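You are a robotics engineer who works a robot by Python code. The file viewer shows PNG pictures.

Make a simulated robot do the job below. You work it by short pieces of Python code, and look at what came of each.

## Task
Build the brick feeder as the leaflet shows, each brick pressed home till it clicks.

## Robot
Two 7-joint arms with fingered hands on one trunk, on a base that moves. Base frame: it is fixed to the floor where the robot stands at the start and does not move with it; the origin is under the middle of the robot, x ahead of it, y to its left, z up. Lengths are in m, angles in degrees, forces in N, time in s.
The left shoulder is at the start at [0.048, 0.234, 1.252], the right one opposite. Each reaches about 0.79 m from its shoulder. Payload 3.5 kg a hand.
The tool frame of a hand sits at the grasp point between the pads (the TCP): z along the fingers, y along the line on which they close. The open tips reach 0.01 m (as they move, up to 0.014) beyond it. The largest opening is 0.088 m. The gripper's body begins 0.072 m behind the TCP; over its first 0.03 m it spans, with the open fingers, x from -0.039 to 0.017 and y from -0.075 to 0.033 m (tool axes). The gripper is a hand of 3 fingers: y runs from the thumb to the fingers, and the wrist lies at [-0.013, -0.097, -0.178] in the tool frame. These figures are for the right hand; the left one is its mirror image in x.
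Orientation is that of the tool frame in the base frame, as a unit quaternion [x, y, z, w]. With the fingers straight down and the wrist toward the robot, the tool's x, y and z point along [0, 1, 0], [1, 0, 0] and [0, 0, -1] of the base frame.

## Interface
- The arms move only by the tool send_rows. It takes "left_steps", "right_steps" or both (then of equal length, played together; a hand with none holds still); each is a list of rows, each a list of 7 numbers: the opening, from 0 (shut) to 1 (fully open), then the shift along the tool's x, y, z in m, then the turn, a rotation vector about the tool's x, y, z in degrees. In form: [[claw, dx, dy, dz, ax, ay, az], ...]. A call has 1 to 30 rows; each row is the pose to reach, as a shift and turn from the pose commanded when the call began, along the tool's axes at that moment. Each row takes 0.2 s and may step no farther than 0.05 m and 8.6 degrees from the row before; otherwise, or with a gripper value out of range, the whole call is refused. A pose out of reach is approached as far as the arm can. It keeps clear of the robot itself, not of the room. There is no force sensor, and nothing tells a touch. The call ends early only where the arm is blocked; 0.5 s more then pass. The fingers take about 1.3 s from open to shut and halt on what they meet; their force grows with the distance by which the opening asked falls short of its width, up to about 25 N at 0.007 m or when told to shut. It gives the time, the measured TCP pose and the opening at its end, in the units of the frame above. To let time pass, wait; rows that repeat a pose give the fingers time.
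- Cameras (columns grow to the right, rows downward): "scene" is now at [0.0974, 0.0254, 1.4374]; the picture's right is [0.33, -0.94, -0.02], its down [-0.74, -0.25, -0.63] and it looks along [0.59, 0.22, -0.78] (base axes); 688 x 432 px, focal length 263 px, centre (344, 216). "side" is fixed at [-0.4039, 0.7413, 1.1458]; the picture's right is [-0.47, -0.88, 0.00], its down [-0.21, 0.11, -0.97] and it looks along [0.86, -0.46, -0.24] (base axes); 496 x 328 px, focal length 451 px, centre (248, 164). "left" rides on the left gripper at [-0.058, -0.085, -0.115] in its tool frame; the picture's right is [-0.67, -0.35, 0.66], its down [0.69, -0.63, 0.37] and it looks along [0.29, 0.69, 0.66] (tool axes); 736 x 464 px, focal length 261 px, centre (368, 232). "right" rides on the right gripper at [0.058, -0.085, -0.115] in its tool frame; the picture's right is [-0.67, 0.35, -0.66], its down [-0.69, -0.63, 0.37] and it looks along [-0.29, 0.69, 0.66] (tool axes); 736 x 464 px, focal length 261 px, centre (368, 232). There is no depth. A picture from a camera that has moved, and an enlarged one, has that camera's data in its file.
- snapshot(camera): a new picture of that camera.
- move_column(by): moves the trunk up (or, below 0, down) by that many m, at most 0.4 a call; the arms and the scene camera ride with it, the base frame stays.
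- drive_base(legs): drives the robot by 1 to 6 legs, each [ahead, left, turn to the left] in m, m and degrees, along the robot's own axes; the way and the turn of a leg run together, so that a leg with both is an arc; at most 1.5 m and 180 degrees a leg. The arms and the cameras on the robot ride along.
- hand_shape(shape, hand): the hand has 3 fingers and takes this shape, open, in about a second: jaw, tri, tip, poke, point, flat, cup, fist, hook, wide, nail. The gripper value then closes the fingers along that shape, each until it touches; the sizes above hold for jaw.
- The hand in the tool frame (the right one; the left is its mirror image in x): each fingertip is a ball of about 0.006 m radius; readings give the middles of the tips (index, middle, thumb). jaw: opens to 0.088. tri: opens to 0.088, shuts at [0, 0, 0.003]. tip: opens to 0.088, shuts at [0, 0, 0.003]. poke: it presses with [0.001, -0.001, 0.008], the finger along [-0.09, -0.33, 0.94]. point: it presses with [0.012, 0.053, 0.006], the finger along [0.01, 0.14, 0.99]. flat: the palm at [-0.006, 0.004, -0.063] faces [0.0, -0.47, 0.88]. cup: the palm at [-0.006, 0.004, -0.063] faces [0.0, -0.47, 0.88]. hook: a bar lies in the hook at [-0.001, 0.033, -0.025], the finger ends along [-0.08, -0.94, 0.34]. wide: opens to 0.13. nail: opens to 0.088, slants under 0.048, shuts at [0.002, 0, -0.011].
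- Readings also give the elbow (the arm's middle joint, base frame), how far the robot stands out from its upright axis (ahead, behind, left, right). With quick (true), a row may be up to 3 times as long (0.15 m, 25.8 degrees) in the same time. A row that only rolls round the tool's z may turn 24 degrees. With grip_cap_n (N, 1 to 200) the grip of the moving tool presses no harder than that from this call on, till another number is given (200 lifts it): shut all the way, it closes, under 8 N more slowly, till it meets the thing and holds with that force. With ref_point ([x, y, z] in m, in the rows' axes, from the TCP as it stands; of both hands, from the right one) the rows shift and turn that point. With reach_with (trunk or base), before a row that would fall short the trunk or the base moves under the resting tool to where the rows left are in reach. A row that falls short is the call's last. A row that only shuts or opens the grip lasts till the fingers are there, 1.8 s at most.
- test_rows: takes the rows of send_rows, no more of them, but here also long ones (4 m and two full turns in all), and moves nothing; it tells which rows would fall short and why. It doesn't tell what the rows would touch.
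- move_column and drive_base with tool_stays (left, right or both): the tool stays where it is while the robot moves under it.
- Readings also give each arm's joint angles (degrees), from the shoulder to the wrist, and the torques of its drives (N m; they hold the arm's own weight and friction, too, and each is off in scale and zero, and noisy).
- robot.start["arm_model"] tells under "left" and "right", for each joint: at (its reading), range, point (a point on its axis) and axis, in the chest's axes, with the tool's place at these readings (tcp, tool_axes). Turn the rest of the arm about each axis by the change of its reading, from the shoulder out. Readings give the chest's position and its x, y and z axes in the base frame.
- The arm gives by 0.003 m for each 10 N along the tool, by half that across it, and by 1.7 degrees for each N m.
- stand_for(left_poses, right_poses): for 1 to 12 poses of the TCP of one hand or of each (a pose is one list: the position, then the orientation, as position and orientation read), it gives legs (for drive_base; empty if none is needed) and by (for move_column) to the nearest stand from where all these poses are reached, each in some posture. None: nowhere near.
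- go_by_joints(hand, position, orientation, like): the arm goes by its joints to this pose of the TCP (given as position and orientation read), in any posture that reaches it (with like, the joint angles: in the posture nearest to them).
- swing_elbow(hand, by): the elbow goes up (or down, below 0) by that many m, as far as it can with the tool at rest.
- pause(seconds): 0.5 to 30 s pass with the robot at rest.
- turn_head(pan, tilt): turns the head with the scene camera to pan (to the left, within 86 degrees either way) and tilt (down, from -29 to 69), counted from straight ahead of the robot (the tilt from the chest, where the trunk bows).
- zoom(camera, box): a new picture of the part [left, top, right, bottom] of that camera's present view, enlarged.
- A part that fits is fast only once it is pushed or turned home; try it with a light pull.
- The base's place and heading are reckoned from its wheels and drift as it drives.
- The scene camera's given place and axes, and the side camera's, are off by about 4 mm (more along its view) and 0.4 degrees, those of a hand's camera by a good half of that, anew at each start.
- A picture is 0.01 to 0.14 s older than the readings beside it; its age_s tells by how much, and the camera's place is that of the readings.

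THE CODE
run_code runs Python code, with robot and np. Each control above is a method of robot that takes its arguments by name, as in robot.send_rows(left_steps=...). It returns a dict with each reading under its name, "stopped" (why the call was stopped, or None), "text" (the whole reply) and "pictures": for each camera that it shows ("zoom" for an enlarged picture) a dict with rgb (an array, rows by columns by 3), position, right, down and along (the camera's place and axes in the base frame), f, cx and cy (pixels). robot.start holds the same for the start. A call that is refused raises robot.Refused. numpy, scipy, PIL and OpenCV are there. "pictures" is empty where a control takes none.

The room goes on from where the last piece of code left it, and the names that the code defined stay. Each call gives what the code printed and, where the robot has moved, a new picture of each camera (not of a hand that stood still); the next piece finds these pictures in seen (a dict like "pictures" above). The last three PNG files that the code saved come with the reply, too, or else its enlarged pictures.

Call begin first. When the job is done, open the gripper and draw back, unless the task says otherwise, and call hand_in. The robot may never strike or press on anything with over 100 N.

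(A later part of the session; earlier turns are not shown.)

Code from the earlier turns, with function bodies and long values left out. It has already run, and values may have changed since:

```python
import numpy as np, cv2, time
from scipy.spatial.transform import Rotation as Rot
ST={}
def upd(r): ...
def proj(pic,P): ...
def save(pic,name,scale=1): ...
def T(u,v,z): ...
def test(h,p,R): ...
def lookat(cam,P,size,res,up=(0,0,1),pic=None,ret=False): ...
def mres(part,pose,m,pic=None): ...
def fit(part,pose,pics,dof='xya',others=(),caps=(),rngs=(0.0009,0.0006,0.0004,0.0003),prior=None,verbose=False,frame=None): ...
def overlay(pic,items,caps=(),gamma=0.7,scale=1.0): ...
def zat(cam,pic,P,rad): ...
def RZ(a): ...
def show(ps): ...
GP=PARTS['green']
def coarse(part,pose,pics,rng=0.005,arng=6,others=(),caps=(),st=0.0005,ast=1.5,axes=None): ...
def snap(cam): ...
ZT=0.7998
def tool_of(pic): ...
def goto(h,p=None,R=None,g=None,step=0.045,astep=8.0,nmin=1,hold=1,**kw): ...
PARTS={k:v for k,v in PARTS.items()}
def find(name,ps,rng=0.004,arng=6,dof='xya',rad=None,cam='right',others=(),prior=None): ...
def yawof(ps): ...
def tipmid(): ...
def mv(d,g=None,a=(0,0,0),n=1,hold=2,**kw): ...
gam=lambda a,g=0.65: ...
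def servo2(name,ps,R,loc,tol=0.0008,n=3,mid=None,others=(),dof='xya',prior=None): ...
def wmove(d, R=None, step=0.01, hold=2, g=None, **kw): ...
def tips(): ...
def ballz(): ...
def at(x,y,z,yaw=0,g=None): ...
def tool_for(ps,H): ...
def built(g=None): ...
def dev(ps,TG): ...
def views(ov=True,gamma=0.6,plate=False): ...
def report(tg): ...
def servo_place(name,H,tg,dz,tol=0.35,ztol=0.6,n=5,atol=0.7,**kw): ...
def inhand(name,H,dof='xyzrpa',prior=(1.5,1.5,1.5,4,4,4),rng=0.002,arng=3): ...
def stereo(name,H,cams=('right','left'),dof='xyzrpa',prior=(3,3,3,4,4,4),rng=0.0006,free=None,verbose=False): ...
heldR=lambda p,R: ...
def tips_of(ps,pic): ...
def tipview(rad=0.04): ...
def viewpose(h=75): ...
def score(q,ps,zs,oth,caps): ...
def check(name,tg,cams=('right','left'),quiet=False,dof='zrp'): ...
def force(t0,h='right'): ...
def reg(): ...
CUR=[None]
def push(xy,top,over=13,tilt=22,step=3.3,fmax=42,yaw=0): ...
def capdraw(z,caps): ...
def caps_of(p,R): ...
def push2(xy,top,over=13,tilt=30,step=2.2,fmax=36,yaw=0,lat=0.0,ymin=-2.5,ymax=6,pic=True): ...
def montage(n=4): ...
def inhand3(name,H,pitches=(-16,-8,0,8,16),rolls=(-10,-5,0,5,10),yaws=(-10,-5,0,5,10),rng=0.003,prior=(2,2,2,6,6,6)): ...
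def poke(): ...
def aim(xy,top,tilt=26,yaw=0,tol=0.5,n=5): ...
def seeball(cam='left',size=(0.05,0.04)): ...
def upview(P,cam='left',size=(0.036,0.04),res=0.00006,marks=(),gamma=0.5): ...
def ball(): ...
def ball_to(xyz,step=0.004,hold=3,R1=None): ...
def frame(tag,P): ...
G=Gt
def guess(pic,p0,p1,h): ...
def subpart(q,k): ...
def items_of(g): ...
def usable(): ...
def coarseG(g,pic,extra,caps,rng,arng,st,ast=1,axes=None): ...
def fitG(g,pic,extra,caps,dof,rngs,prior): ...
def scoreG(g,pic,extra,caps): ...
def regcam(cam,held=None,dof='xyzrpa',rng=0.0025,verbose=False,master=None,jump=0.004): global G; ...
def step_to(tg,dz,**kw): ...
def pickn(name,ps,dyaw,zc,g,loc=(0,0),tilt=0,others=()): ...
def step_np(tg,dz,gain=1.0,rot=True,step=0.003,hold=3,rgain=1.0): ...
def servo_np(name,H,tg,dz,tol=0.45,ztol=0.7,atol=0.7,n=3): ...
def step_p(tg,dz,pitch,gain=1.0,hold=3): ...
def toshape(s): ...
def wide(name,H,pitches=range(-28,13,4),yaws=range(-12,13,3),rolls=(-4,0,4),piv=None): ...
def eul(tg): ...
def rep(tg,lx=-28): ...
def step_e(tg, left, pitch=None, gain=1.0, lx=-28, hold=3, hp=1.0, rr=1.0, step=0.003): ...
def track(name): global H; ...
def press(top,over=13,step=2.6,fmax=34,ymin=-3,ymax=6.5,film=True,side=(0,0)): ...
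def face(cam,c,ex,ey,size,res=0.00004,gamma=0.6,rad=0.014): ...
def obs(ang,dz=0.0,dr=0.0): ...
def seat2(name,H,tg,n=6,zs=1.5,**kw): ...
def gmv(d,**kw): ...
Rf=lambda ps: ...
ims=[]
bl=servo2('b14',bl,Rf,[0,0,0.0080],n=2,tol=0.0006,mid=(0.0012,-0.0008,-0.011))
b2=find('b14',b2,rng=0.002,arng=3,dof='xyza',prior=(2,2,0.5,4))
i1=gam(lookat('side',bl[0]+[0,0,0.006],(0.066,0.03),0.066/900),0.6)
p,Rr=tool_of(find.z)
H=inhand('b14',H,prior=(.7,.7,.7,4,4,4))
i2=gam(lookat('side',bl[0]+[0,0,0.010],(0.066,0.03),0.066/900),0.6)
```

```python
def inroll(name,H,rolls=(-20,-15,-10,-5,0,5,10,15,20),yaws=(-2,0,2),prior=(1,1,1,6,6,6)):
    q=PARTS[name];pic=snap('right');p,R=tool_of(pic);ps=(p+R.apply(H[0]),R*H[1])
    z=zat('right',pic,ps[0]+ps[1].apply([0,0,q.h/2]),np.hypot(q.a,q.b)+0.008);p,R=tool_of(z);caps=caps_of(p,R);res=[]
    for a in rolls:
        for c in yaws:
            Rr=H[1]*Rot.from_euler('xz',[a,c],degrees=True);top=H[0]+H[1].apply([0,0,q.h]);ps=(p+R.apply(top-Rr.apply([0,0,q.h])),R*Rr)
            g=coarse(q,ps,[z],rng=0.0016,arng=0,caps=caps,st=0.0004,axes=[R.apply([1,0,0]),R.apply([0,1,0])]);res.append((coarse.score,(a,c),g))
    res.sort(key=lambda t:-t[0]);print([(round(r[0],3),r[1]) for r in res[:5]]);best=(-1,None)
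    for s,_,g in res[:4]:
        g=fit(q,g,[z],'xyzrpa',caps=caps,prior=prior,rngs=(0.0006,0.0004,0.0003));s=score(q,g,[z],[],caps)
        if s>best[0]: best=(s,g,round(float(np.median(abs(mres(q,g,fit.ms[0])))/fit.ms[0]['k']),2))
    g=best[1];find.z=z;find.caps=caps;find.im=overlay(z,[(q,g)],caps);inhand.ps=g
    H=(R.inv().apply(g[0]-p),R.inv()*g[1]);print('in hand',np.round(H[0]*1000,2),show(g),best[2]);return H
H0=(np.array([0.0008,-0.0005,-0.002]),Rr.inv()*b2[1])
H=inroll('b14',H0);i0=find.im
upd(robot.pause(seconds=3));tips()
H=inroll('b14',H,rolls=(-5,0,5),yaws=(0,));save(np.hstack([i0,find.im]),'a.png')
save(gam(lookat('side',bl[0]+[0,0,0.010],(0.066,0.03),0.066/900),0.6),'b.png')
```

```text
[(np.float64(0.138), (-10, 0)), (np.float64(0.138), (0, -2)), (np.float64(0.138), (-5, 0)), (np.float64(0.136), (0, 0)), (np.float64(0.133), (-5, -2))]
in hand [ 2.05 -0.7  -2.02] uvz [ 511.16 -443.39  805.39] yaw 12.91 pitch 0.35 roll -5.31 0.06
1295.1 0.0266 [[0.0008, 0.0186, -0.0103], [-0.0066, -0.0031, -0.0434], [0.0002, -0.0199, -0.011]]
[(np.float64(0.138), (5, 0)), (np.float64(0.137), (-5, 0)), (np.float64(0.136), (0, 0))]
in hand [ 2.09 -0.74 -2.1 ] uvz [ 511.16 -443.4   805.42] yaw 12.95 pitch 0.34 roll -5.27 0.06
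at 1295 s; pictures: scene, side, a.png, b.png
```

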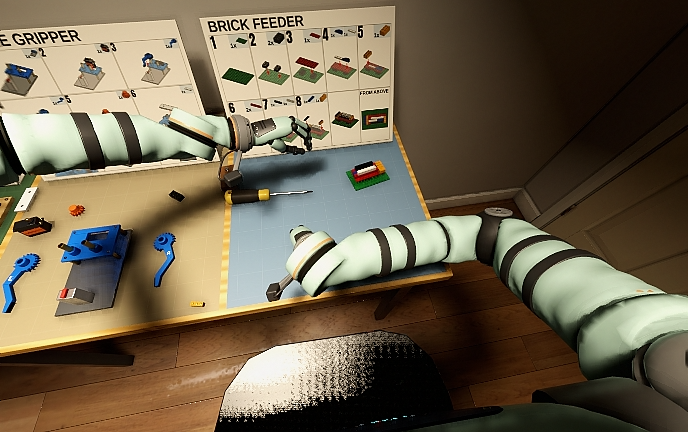

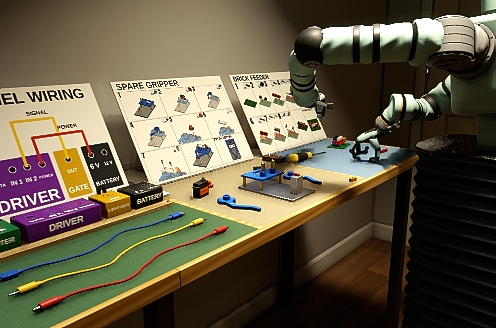

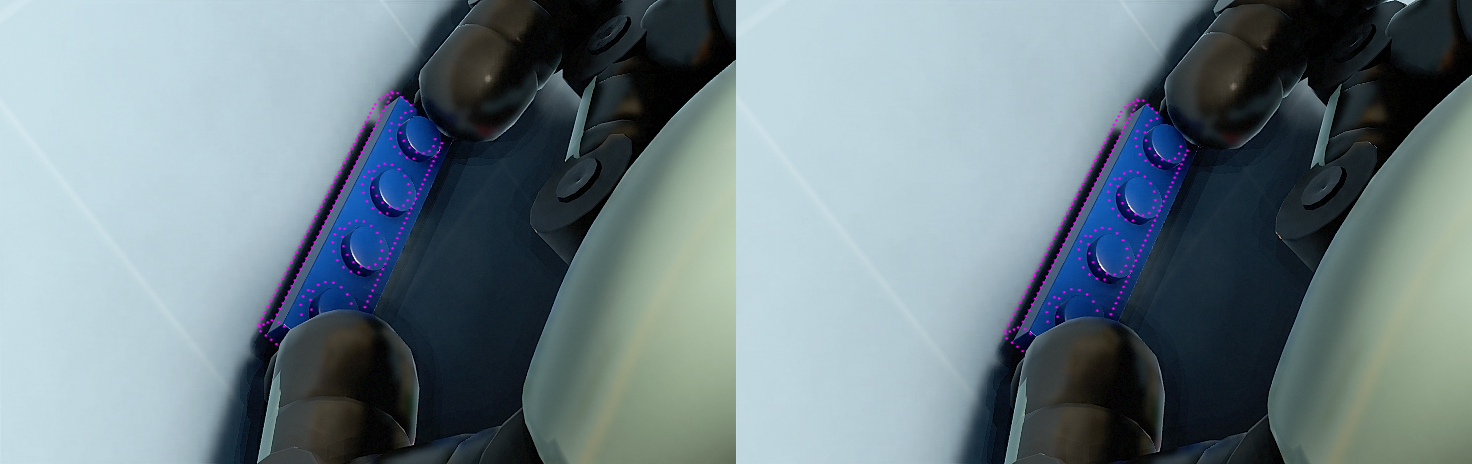

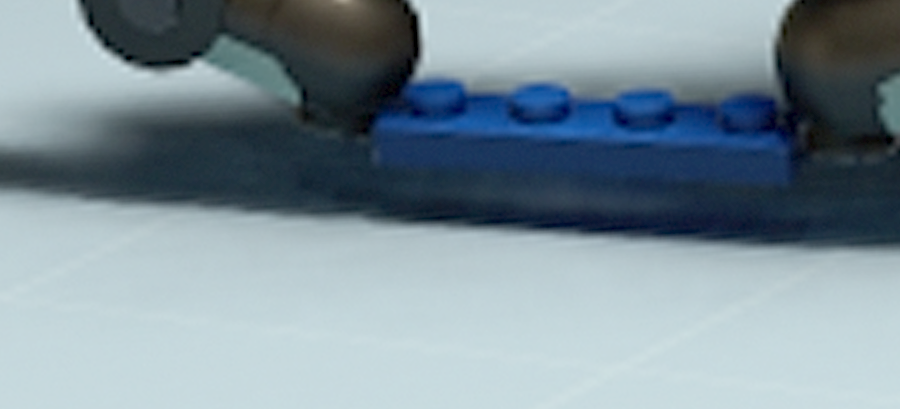

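```python
wmove([5,-5,30],step=0.012,hold=2)
H=inroll('b14',H0,rolls=(-15,-10,-5,0,5,10),yaws=(-1.5,0,1.5));i0=find.im
tg=(36,0,25.6,90)
ps=at(*tg);p,R=tool_for(ps,H);print(show((p,R)),yawof(G))
print(test('right',p,R)[:80]);save(i0,'a.png');tips()
```

```text
[(np.float64(0.112), (-10, 0)), (np.float64(0.111), (-15, 0)), (np.float64(0.111), (-15, -1.5)), (np.float64(0.11), (-5, 0)), (np.float64(0.106), (-10, -1.5))]
in hand [ 0.94 -0.47 -1.94] uvz [ 518.3  -447.52  834.46] yaw 13.03 pitch 0.70 roll -5.99 0.08
uvz [ 719.   -654.55  823.38] yaw 105.76 pitch -5.70 roll 179.68 -74.5455572415424
every row is in reach
right fingertips at the last pose, as now bent (base frame
1296.2 0.0266 [[0.0008, 0.0186, -0.0103], [-0.0066, -0.0031, -0.0434], [0.0002, -0.0199, -0.011]]
at 1296 s; pictures: scene, right, side, a.png
```

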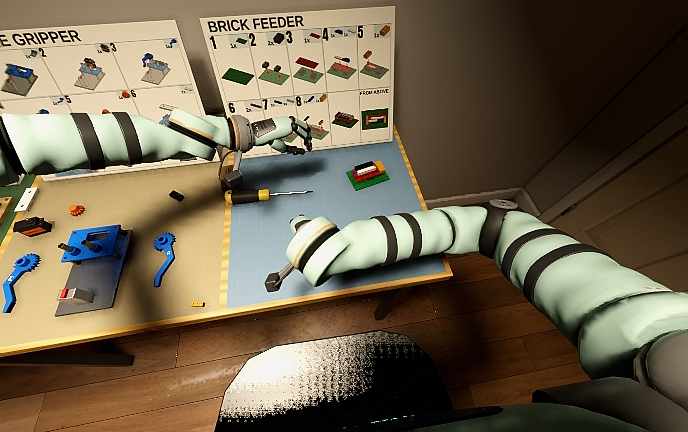

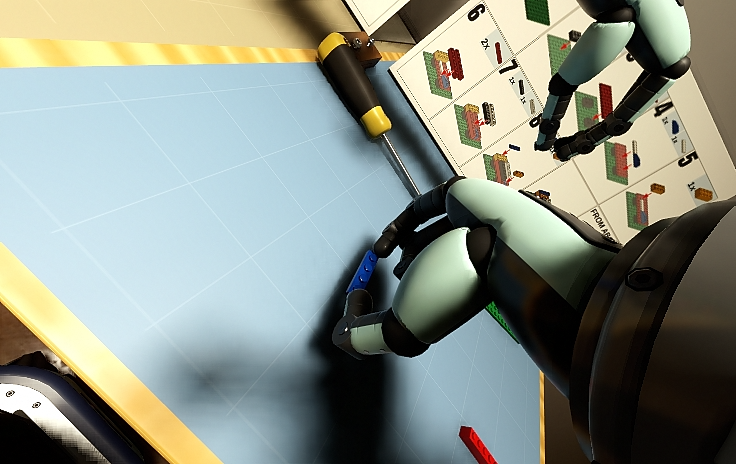

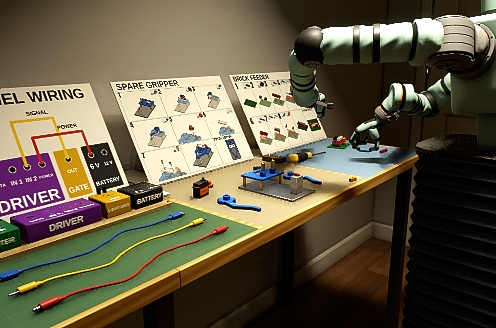

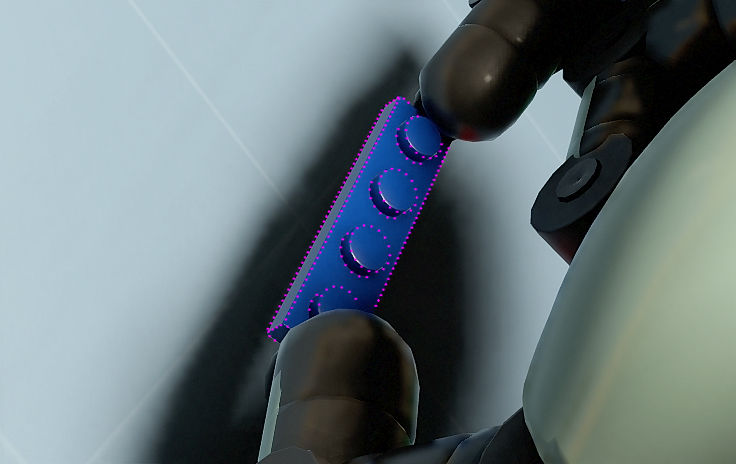

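```python
CUR[0]=lambda p,R:(PARTS['b14'],(p+R.apply(H[0]),R*H[1]))
p,R=tool_for(at(*tg),H)
goto('right',T(0.60,-0.56,0.88),R,step=0.02,astep=3,hold=0)
goto('right',p+[0,0,0.04],R,step=0.02,astep=4,hold=2);reg();print(show(G),regcam.q)
H=inroll('b14',H,rolls=(-4,0,4),yaws=(0,))
p,R=tool_for(at(*tg),H);goto('right',p+[0,0,0.014],R,step=0.01,hold=2)
kw=dict(prior=(3,3,3,8,8,8))
H=stereo('b14',H,rng=0.0008,**kw);report(tg);H=stereo('b14',H,rng=0,**kw);report(tg);tips();save(views(),'a.png')
```

```text
uvz [ 708.75 -619.26  799.8 ] yaw -74.55 pitch 0.00 roll 0.00 0.047023919282841595
[(np.float64(0.126), (-4, 0)), (np.float64(0.121), (0, 0)), (np.float64(0.119), (4, 0))]
in hand [ 1.33  0.78 -1.77] uvz [ 718.63 -653.96  863.22] yaw 17.46 pitch -0.67 roll -2.33 0.05
dev [ 1.19  0.33 14.73] rot [-0.47 -0.88  0.06] | hand [ 1.62  0.28 -2.35] [0.09, 0.11] j1 12.1 j6 0.21
dev [ 1.19  0.33 14.74] rot [-0.49 -0.89  0.05] | hand [ 1.62  0.28 -2.35] [0.09, 0.12] j1 12.1 j6 0.21
1301.6 0.0259 [[0.0024, 0.0183, -0.0112], [-0.0066, -0.0031, -0.0434], [0.0008, -0.0194, -0.0118]]
at 1302 s; pictures: scene, right, side, a.png
```

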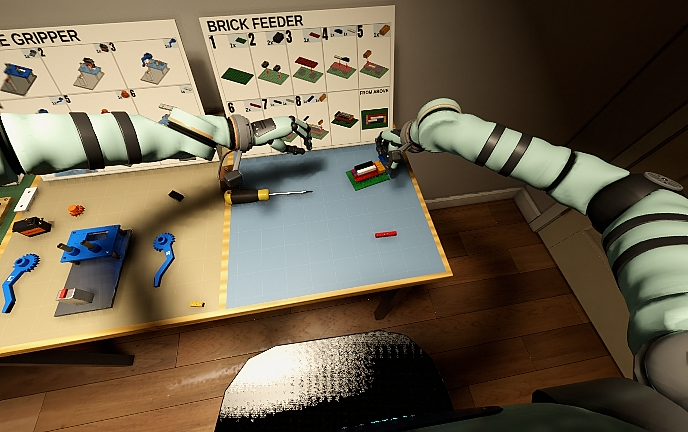

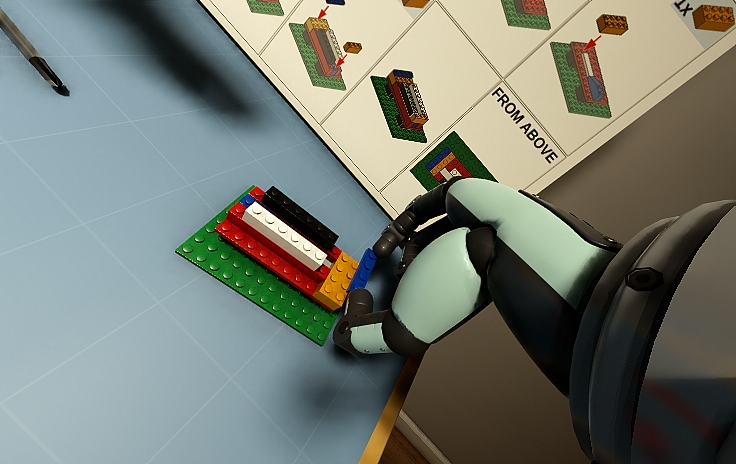

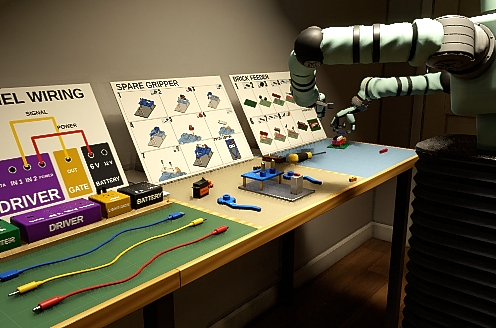

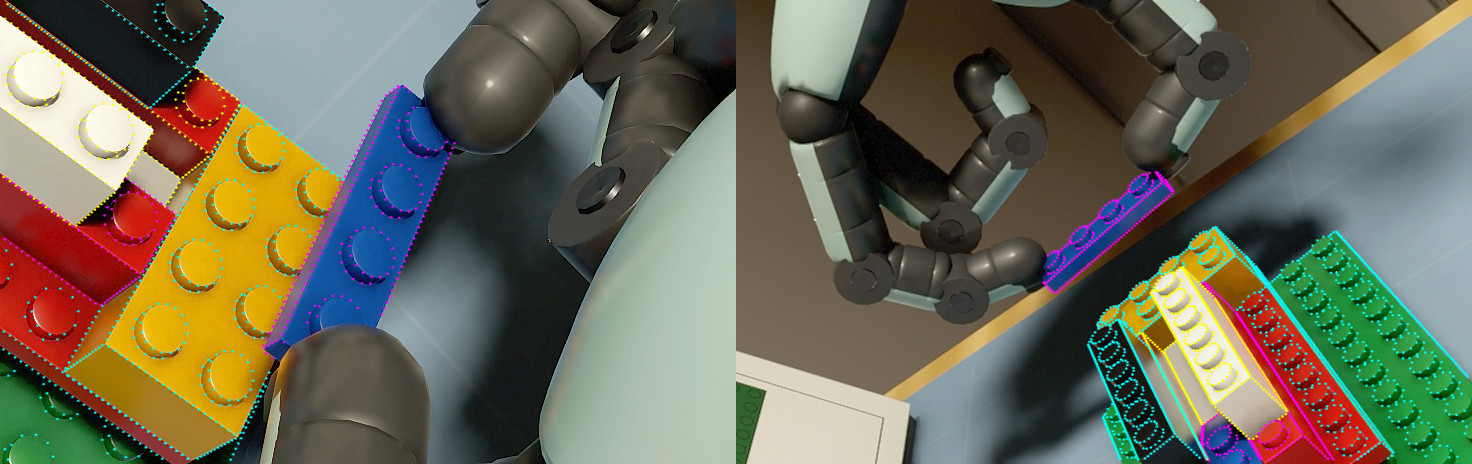

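```python
H=servo_place('b14',H,tg,5.0,n=2,tol=0.6,ztol=0.8,**kw)
H=servo_place('b14',H,tg,3.0,n=3,tol=0.4,ztol=0.5,**kw);tips();save(views(),'a.png')
```

```text
dev [ 1.19  0.33 14.74] rot [-0.49 -0.89  0.05] | hand [ 1.62  0.28 -2.35] [0.09, 0.12] j1 12.1 j6 0.21
dev [-0.    0.12  6.22] rot [-0.15 -0.45 -0.46] | hand [ 1.72  0.18 -2.55] [0.09, 0.12] j1 12.6 j6 0.22
dev [-0.27 -0.3   5.18] rot [-0.07  0.44  0.07] | hand [ 1.74  0.12 -2.58] [0.1, 0.12] j1 12.6 j6 0.24
dev [-0.27 -0.3   5.18] rot [-0.07  0.44  0.07] | hand [ 1.74  0.12 -2.58] [0.1, 0.12] j1 12.6 j6 0.24
dev [ 0.12 -0.12  3.1 ] rot [-0.12  1.64  0.13] | hand [ 1.74  0.13 -2.55] [0.08, 0.14] j1 12.3 j6 0.24
1304.9 0.0259 [[0.0024, 0.0183, -0.0112], [-0.0066, -0.0031, -0.0434], [0.0008, -0.0194, -0.0118]]
at 1305 s; pictures: scene, right, side, a.png
```

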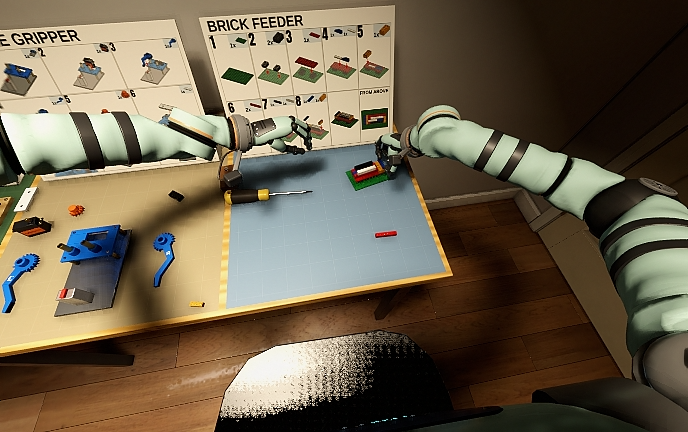

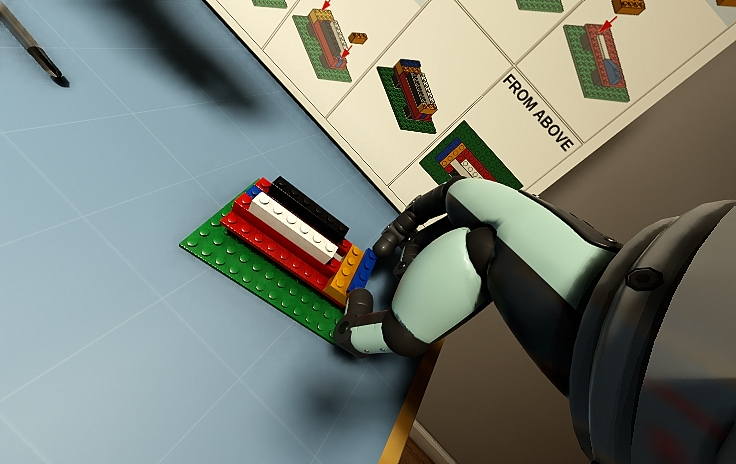

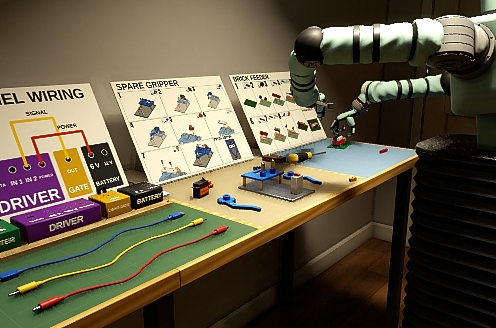

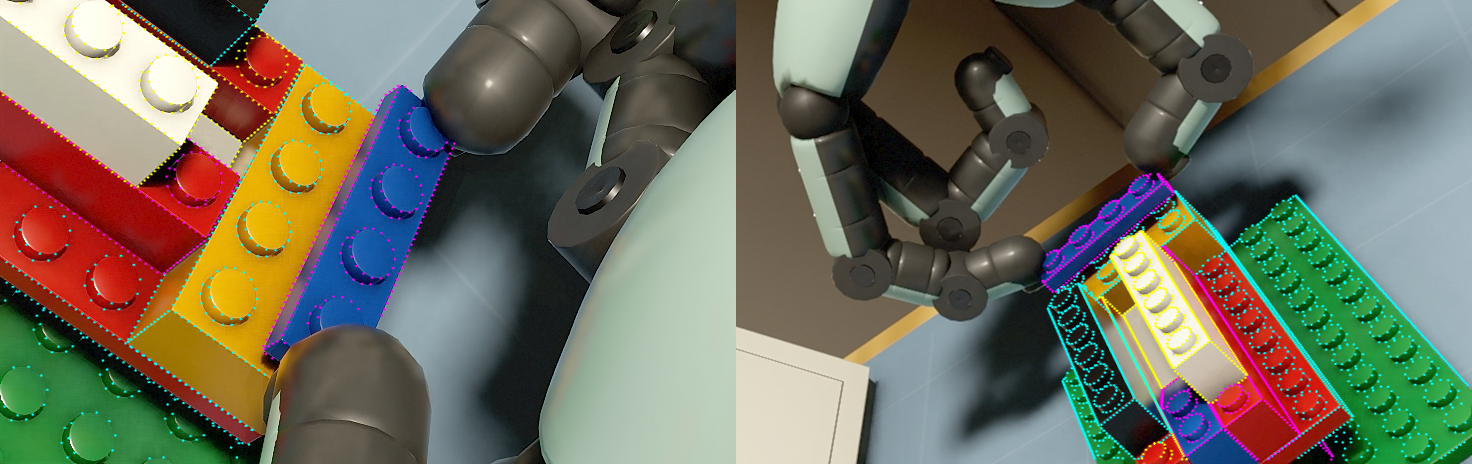

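```python
H,ok=seat2('b14',H,tg,zs=1.55,**kw);print(ok);tips();save(views(),'a.png')
```

```text
dev [ 0.27 -0.07  2.39] rot [-0.05  1.62  0.11] | hand [ 1.73  0.16 -2.53] [0.08, 0.14] j1 12.6 j6 0.25
dev [0.43 0.02 1.7 ] rot [-0.08  1.45  0.1 ] | hand [ 1.71  0.18 -2.5 ] [0.08, 0.11] j1 12.5 j6 0.27
dev [0.07 0.07 1.23] rot [-0.52  3.97  0.08] | hand [ 1.8   0.2  -2.07] [0.09, 0.12] j1 11.5 j6 0.21
seated, F 2.8
True
1307.7 0.0232 [[0.0021, 0.0169, -0.0094], [-0.0066, -0.0031, -0.0434], [0.0008, -0.0208, -0.0103]]
at 1308 s; pictures: scene, side, a.png
```

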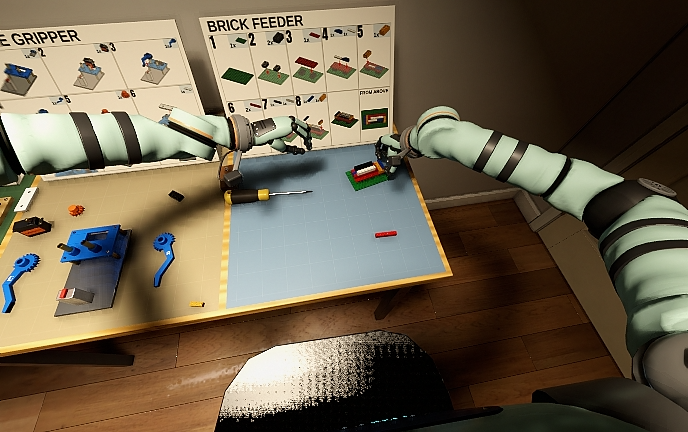

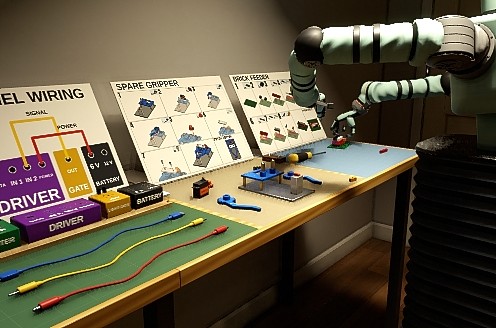

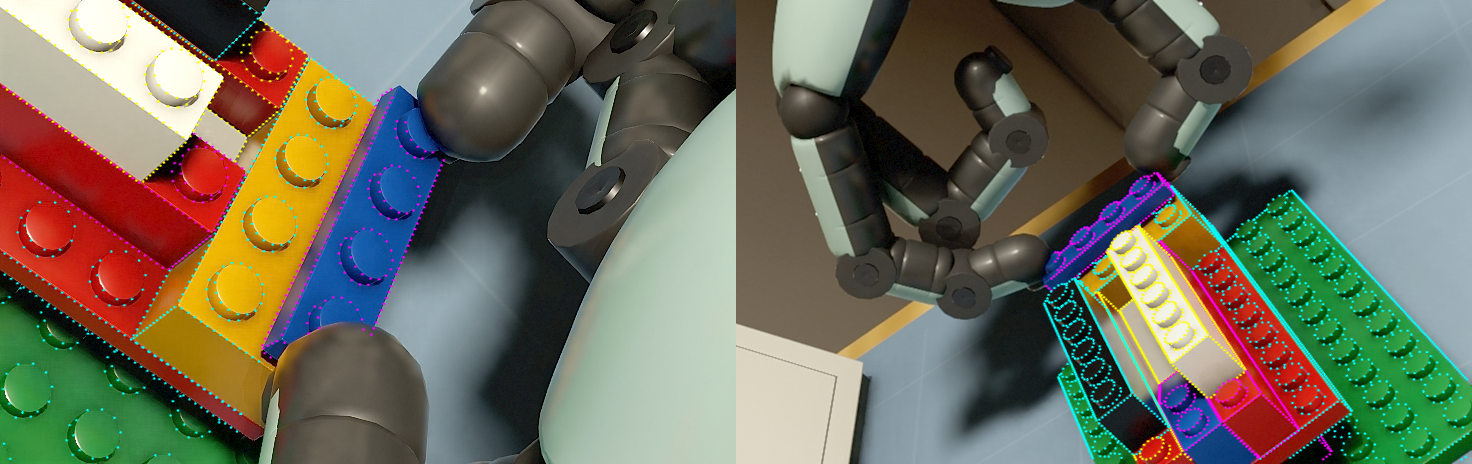

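```python
mv([0,0,0],g=0.44,hold=3);tips()
wmove([0,0,5],step=0.003,hold=0)
wmove([0,0,40],step=0.01)
CUR[0]=lambda p,R:(PARTS['b14'],at(36,0,25.6+1.2,90))
stereo('b14',H,free=(36,0,26.8,90),**kw);report(tg);print(show(G));save(views(),'a.png')
```

```text
1309.8 0.0411 [[-0.0003, 0.0265, -0.0102], [-0.0069, -0.0023, -0.0398], [-0.0003, -0.0263, -0.0105]]
base now uvz [ 715.64 -617.54  799.8 ] yaw -73.79 pitch 0.00 roll 0.00
dev [-1.18  0.77  0.08] rot [-0.69 -1.1  -0.31] | hand [-6.33 10.02 44.04] [0.16, 0.29] j1 12.1 j6 0.27
uvz [ 715.64 -617.54  799.8 ] yaw -73.79 pitch 0.00 roll 0.00
at 1312 s; pictures: scene, right, side, a.png
```

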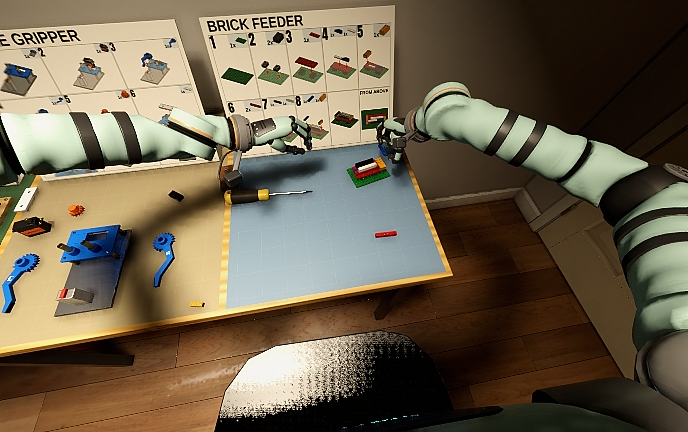

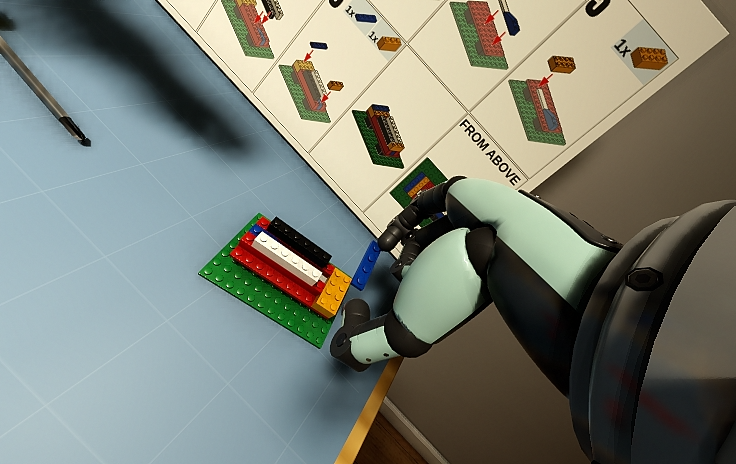

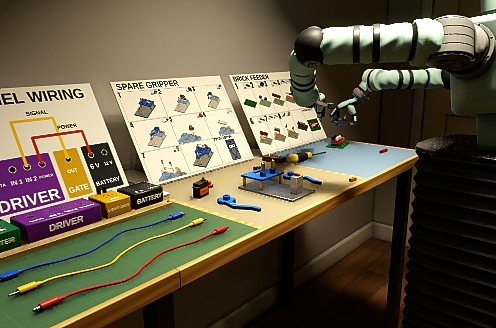

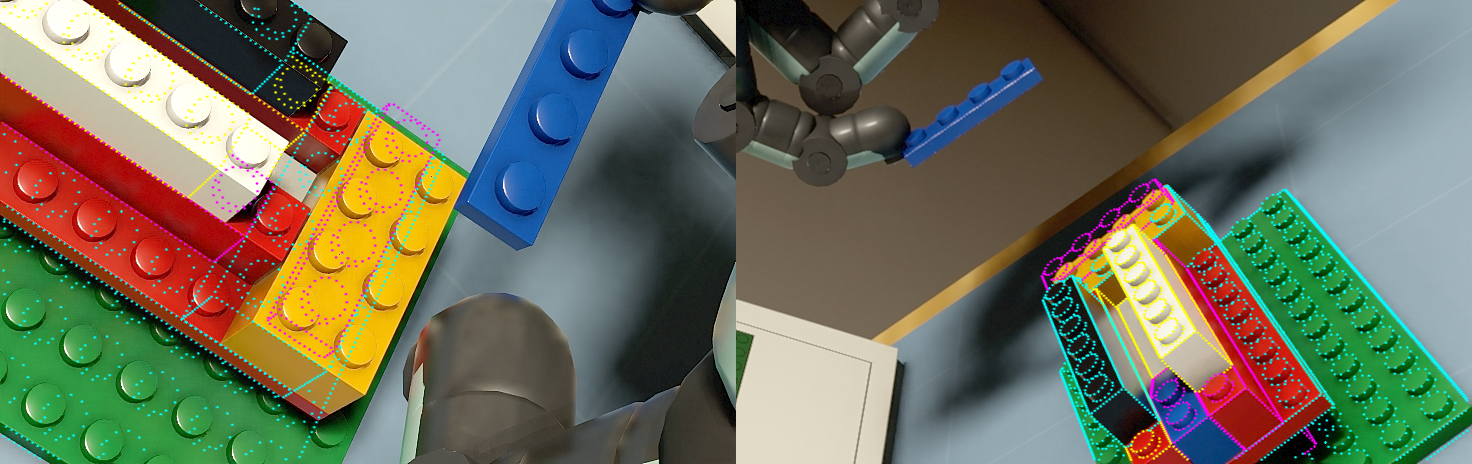

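```python
p,R=tool_of(snap('right'));t=np.array(ST['right_fingertips']);P=p+R.apply(t[0]+[0,-0.008,0.006])
a=gam(lookat('left',P,(0.04,0.026),0.04/800),0.5)
b=gam(lookat('right',P,(0.04,0.026),0.04/800),0.5)
c=gam(lookat('side',P,(0.04,0.026),0.04/800),0.5);d=gam(lookat('scene',P,(0.04,0.026),0.04/800),0.5)
save(np.vstack([np.hstack([a,b]),np.hstack([c,d])]),'a.png');tips()
```

```text
1312.3 0.0387 [[0.0009, 0.0257, -0.0098], [-0.0069, -0.0023, -0.0398], [-0.0003, -0.0263, -0.0105]]
at 1312 s; pictures: a.png
```

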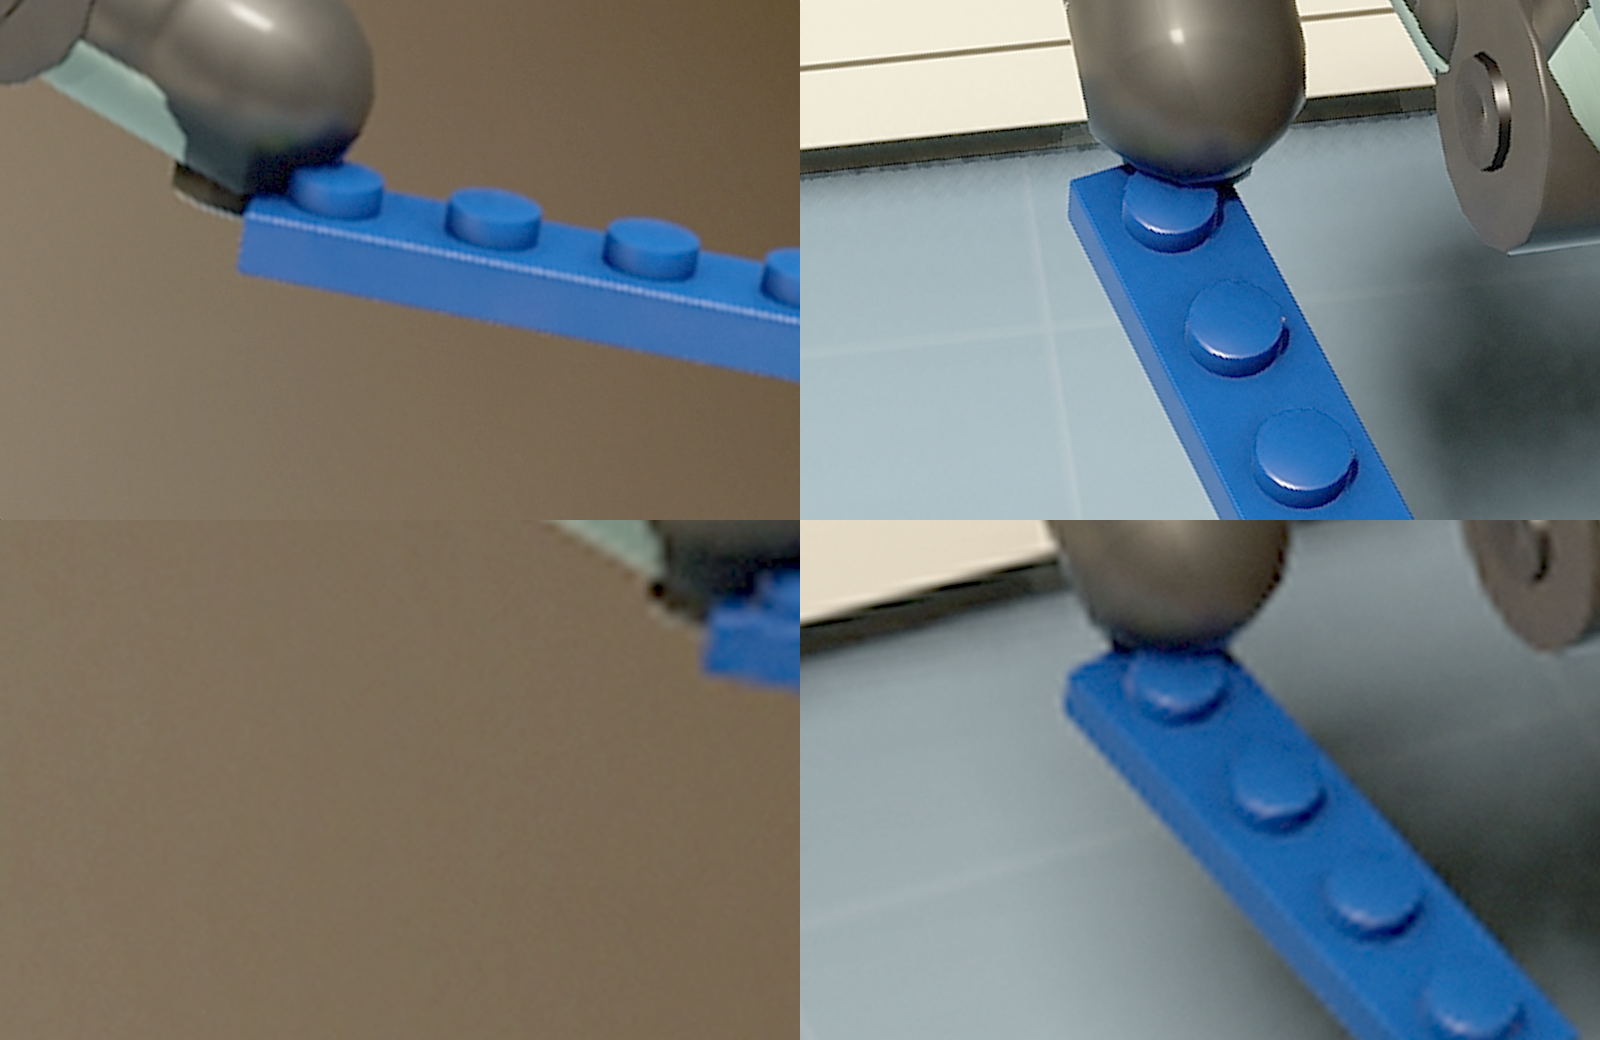

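```python
CUR[0]=None
H=(np.array([0.0022,0.0075,-0.002]),H[1])
H=inroll('b14',H,rolls=(-5,0,5),yaws=(-4,0,4));i0=find.im
CUR[0]=lambda p,R:(PARTS['b14'],(p+R.apply(H[0]),R*H[1]))
G=(G[0]+G[1].apply([0.007,-0.001,0]),RZ(yawof(G)+3))
pic=snap('right');z=zat('right',pic,G[0]+[0,0,0.01],0.068);p,R=tool_of(z);caps=caps_of(p,R);ex=[CUR[0](p,R)]
g=coarseG(G,z,ex,caps,0.012,9,0.0008)
g=fitG(g,z,ex,caps,'xyza',(0.0012,0.0008,0.0005),(3,3,3,2));print(show(g),fitG.q,scoreG(g,z,ex,caps))
G=(np.r_[g[0][:2],ZT],RZ(yawof(g)))
zr=reg()[0];print(show(G),regcam.q)
save(np.hstack([i0,overlay(zr,[(GP,G)]+built(),caps)]),'a.png')
```

```text
[(np.float64(0.108), (-5, 0)), (np.float64(0.107), (0, 0)), (np.float64(0.102), (5, 0)), (np.float64(0.096), (-5, -4)), (np.float64(0.095), (5, -4))]
in hand [ 1.67  6.71 -1.98] uvz [ 723.   -651.04  871.16] yaw 15.92 pitch -4.48 roll 5.21 0.1
uvz [ 717.09 -622.63  798.74] yaw -73.80 pitch 0.00 roll 0.00 0.0678378769324229 0.1958809770909168
uvz [ 717.09 -622.63  799.8 ] yaw -73.80 pitch 0.00 roll 0.00 0.05109558216988007
at 1312 s; pictures: a.png
```

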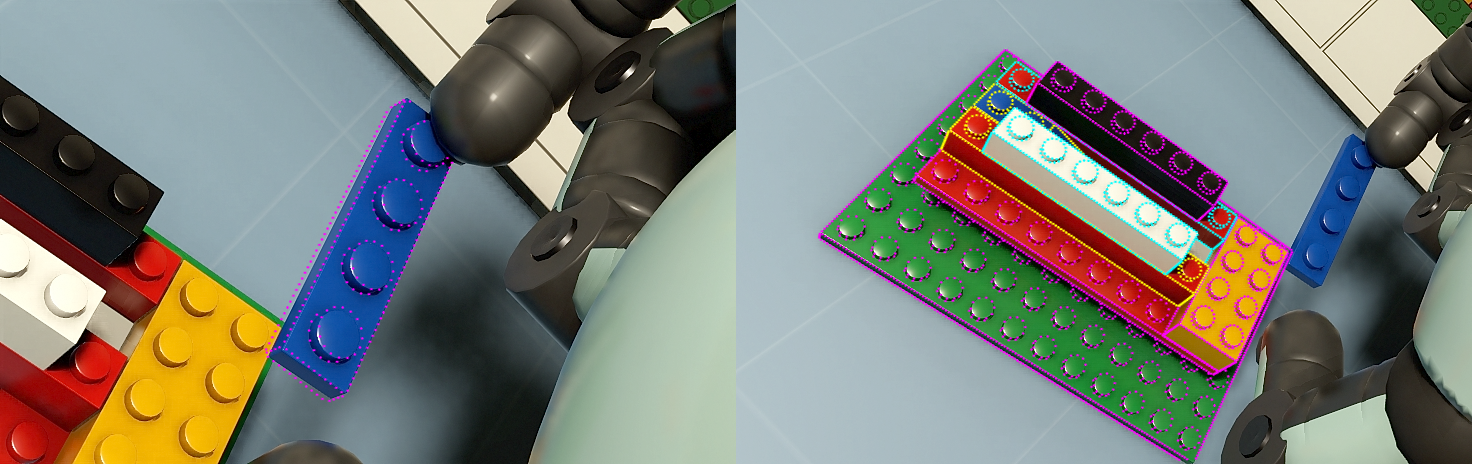

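```python
p0,R0=tool_of(snap('right'));p=at(*tg)[0]-R0.apply(H[0])
goto('right',p+[0,0,0.016],R0,step=0.006,hold=2)
H=stereo('b14',H,rng=0.001,**kw);report(tg)
H=wide('b14',H,pitches=range(-12,9,4),yaws=(-4,-2,0,2,4))
H=stereo('b14',H,rng=0,**kw);report(tg);H=stereo('b14',H,rng=0,**kw);report(tg);tips();save(views(),'a.png')
```

```text
dev [-0.51  1.26 16.5 ] rot [4.65 5.01 0.16] | hand [ 1.8   6.42 -2.38] [0.1, 0.33] j1 12.9 j6 0.24
[(np.float64(0.203), -4, 0), (np.float64(0.2), -8, 0), (np.float64(0.199), -8, 2), (np.float64(0.194), -4, -2), (np.float64(0.19), 0, -2), (np.float64(0.187), 0, 0)]
dev [-0.66  0.82 17.16] rot [ 4.46  1.38 -0.09] | hand [ 2.04  5.97 -3.  ] [0.12, 0.42] j1 12.9 j6 0.24
dev [-0.69  0.77 17.2 ] rot [ 4.42  1.67 -0.09] | hand [ 2.07  5.92 -3.04] [0.12, 0.36] j1 12.9 j6 0.24
1314.7 0.0386 [[0.0005, 0.0247, -0.0104], [-0.0069, -0.0023, -0.0398], [-0.0003, -0.0263, -0.0105]]
at 1315 s; pictures: scene, right, side, a.png
```

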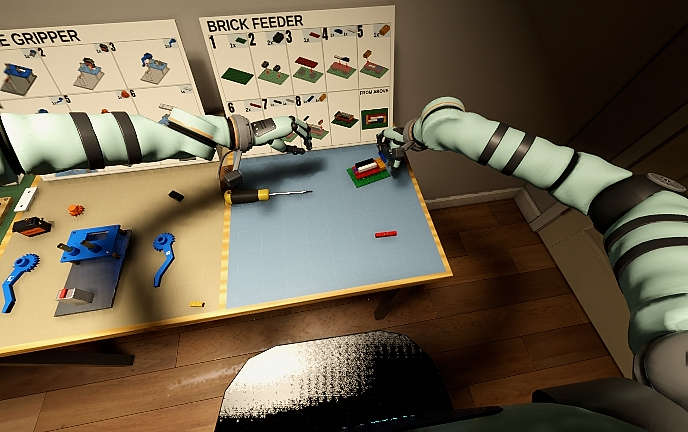

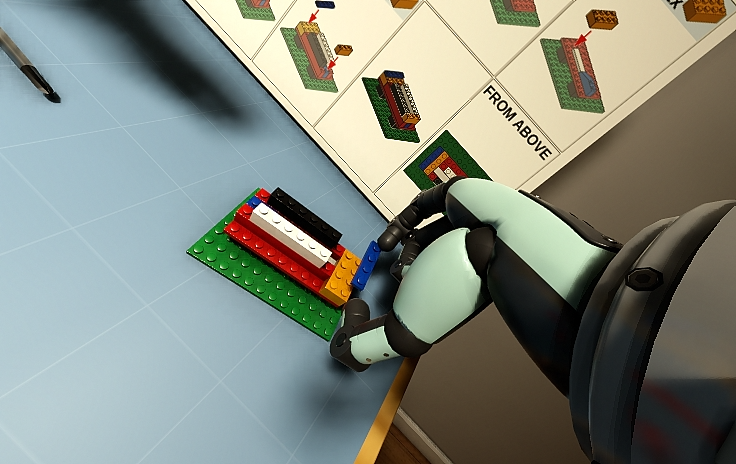

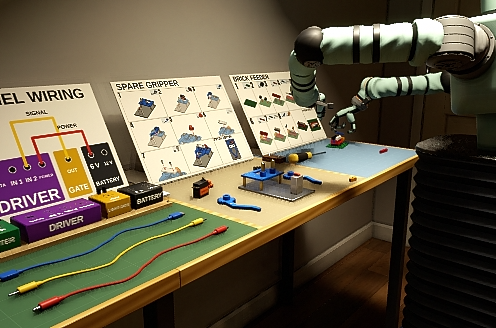

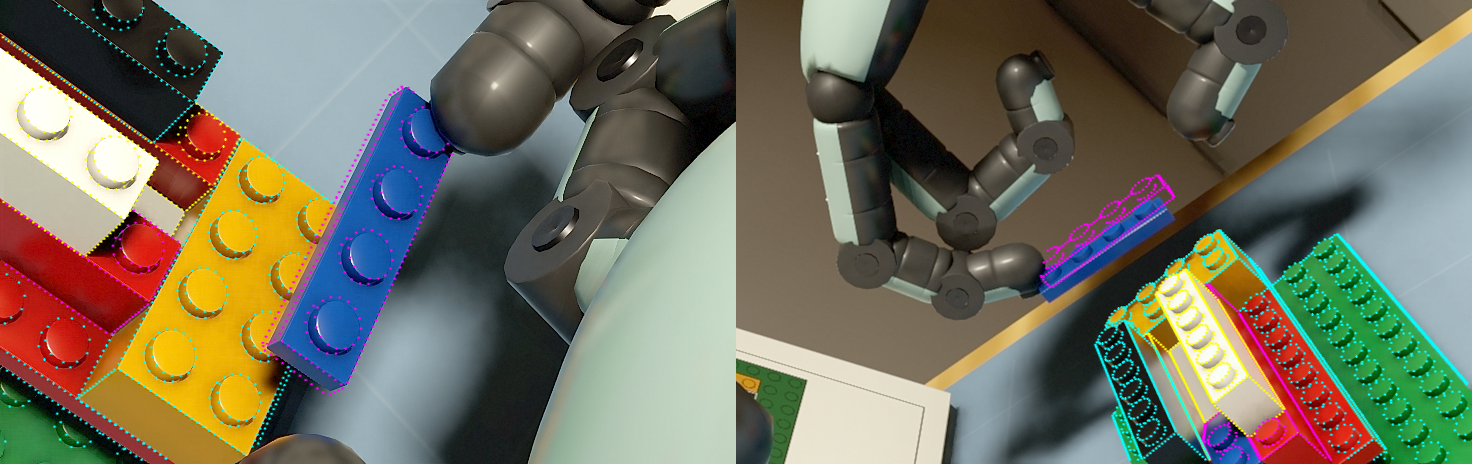

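```python
from scipy.optimize import least_squares
q=PARTS['b14'];a,b,h=q.a,q.b,q.h
obsv=[(0,(a,b,h),(406,89)),(0,(-a,b,h),(281,345)),(0,(-a,b,0),(269,347)),(0,(-a,-b,h),(347,381)),(0,(-a,-b,0),(331,389)),
      (1,(a,b,0),(311,302)),(1,(-a,b,0),(439,219)),(1,(a,b,h),(305,293)),(1,(-a,b,h),(433,210))]
ps0=stereo.ps
def mk(x): return (ps0[0]+x[:3]*0.001,Rot.from_rotvec(np.radians(x[3:]))*ps0[1])
def rr(x):
    ps=mk(x);return np.concatenate([np.ravel(proj(stereo.zs[i],ps[0]+ps[1].apply(P)))-uv for i,P,uv in obsv])
s=least_squares(rr,np.zeros(6));print(np.round(s.x,2),np.round(s.fun,1))
ps=mk(s.x);p,R=stereo.tool;H=(R.inv().apply(ps[0]-p),R.inv()*ps[1]);print(dev(ps,at(*tg)))
H=stereo('b14',H,rng=0,**kw);report(tg);H=stereo('b14',H,rng=0,**kw);report(tg);save(views(),'a.png')
```

```text
[ 3.74  0.69 -3.79 -0.32 -4.7   0.67] [ 1.3 -3.  -0.7 -4.8 -2.9  1.2  0.9  3.9  1.8  3.1  1.8  2.1  0.4  0.9 -0.7  0.7 -2.  -1.1]
(array([ 1.0837,  4.1373, 13.4166]), array([ 7.9077, -1.4638,  0.7486]))
dev [ 0.99  4.12 13.17] rot [ 7.8  -1.86  0.89] | hand [-0.12  9.35  0.66] [0.09, 0.07] j1 12.9 j6 0.24
dev [ 0.99  4.11 13.17] rot [ 7.74 -1.83  0.87] | hand [-0.12  9.35  0.66] [0.09, 0.07] j1 12.9 j6 0.24
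at 1315 s; pictures: a.png
```

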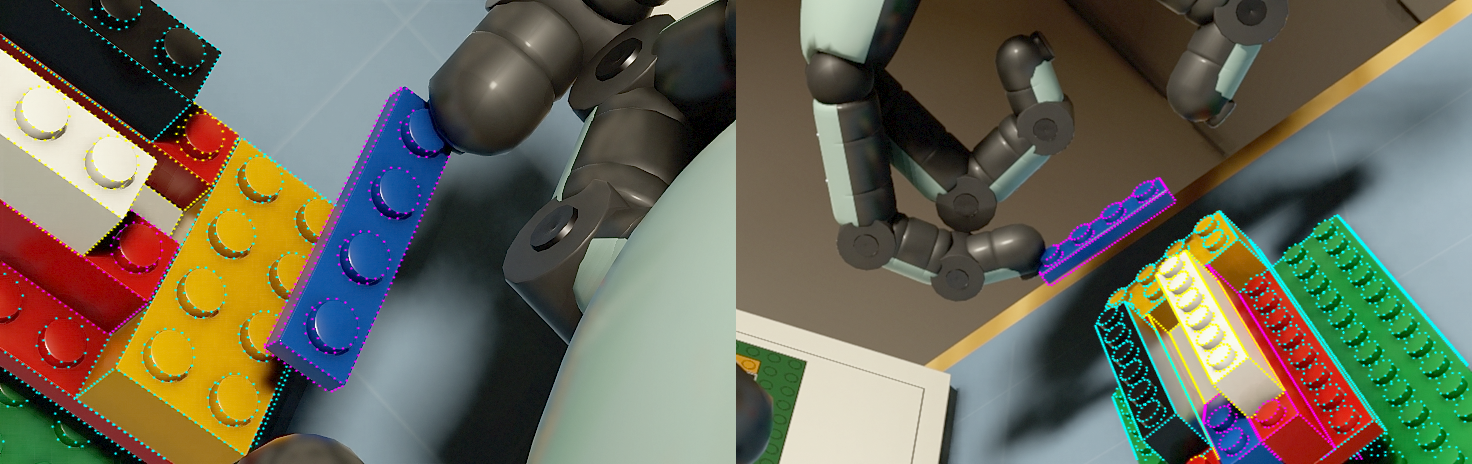

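```python
step_to(tg,10.0,gain=1.0,rot=True);H=stereo('b14',H,**kw)
H=servo_place('b14',H,tg,5.0,n=2,tol=0.6,ztol=0.8,**kw)
H=servo_place('b14',H,tg,3.0,n=3,tol=0.4,ztol=0.5,**kw);tips();save(views(),'a.png')
```

```text
dev [-0.84  0.44 10.06] rot [ 1.47 -0.01 -0.72] | hand [0.13 9.83 0.96] [0.08, 0.09] j1 12.9 j6 0.25
dev [0.22 0.1  4.76] rot [ 0.23 -0.33 -0.41] | hand [0.24 9.09 0.9 ] [0.08, 0.11] j1 13.1 j6 0.24
dev [0.22 0.1  4.76] rot [ 0.23 -0.33 -0.41] | hand [0.24 9.09 0.9 ] [0.08, 0.11] j1 13.1 j6 0.24
dev [ 0.21 -0.33  2.35] rot [ 0.51  0.21 -0.48] | hand [0.24 9.39 0.98] [0.08, 0.08] j1 13.4 j6 0.20
dev [-0.15 -0.05  2.79] rot [ 0.3   0.32 -0.19] | hand [0.2  9.3  1.27] [0.07, 0.11] j1 13.6 j6 0.24
1318.9 0.0383 [[0.0014, 0.0246, -0.0102], [-0.0069, -0.0023, -0.0398], [-0.0003, -0.0263, -0.0105]]
at 1319 s; pictures: scene, right, side, a.png
```

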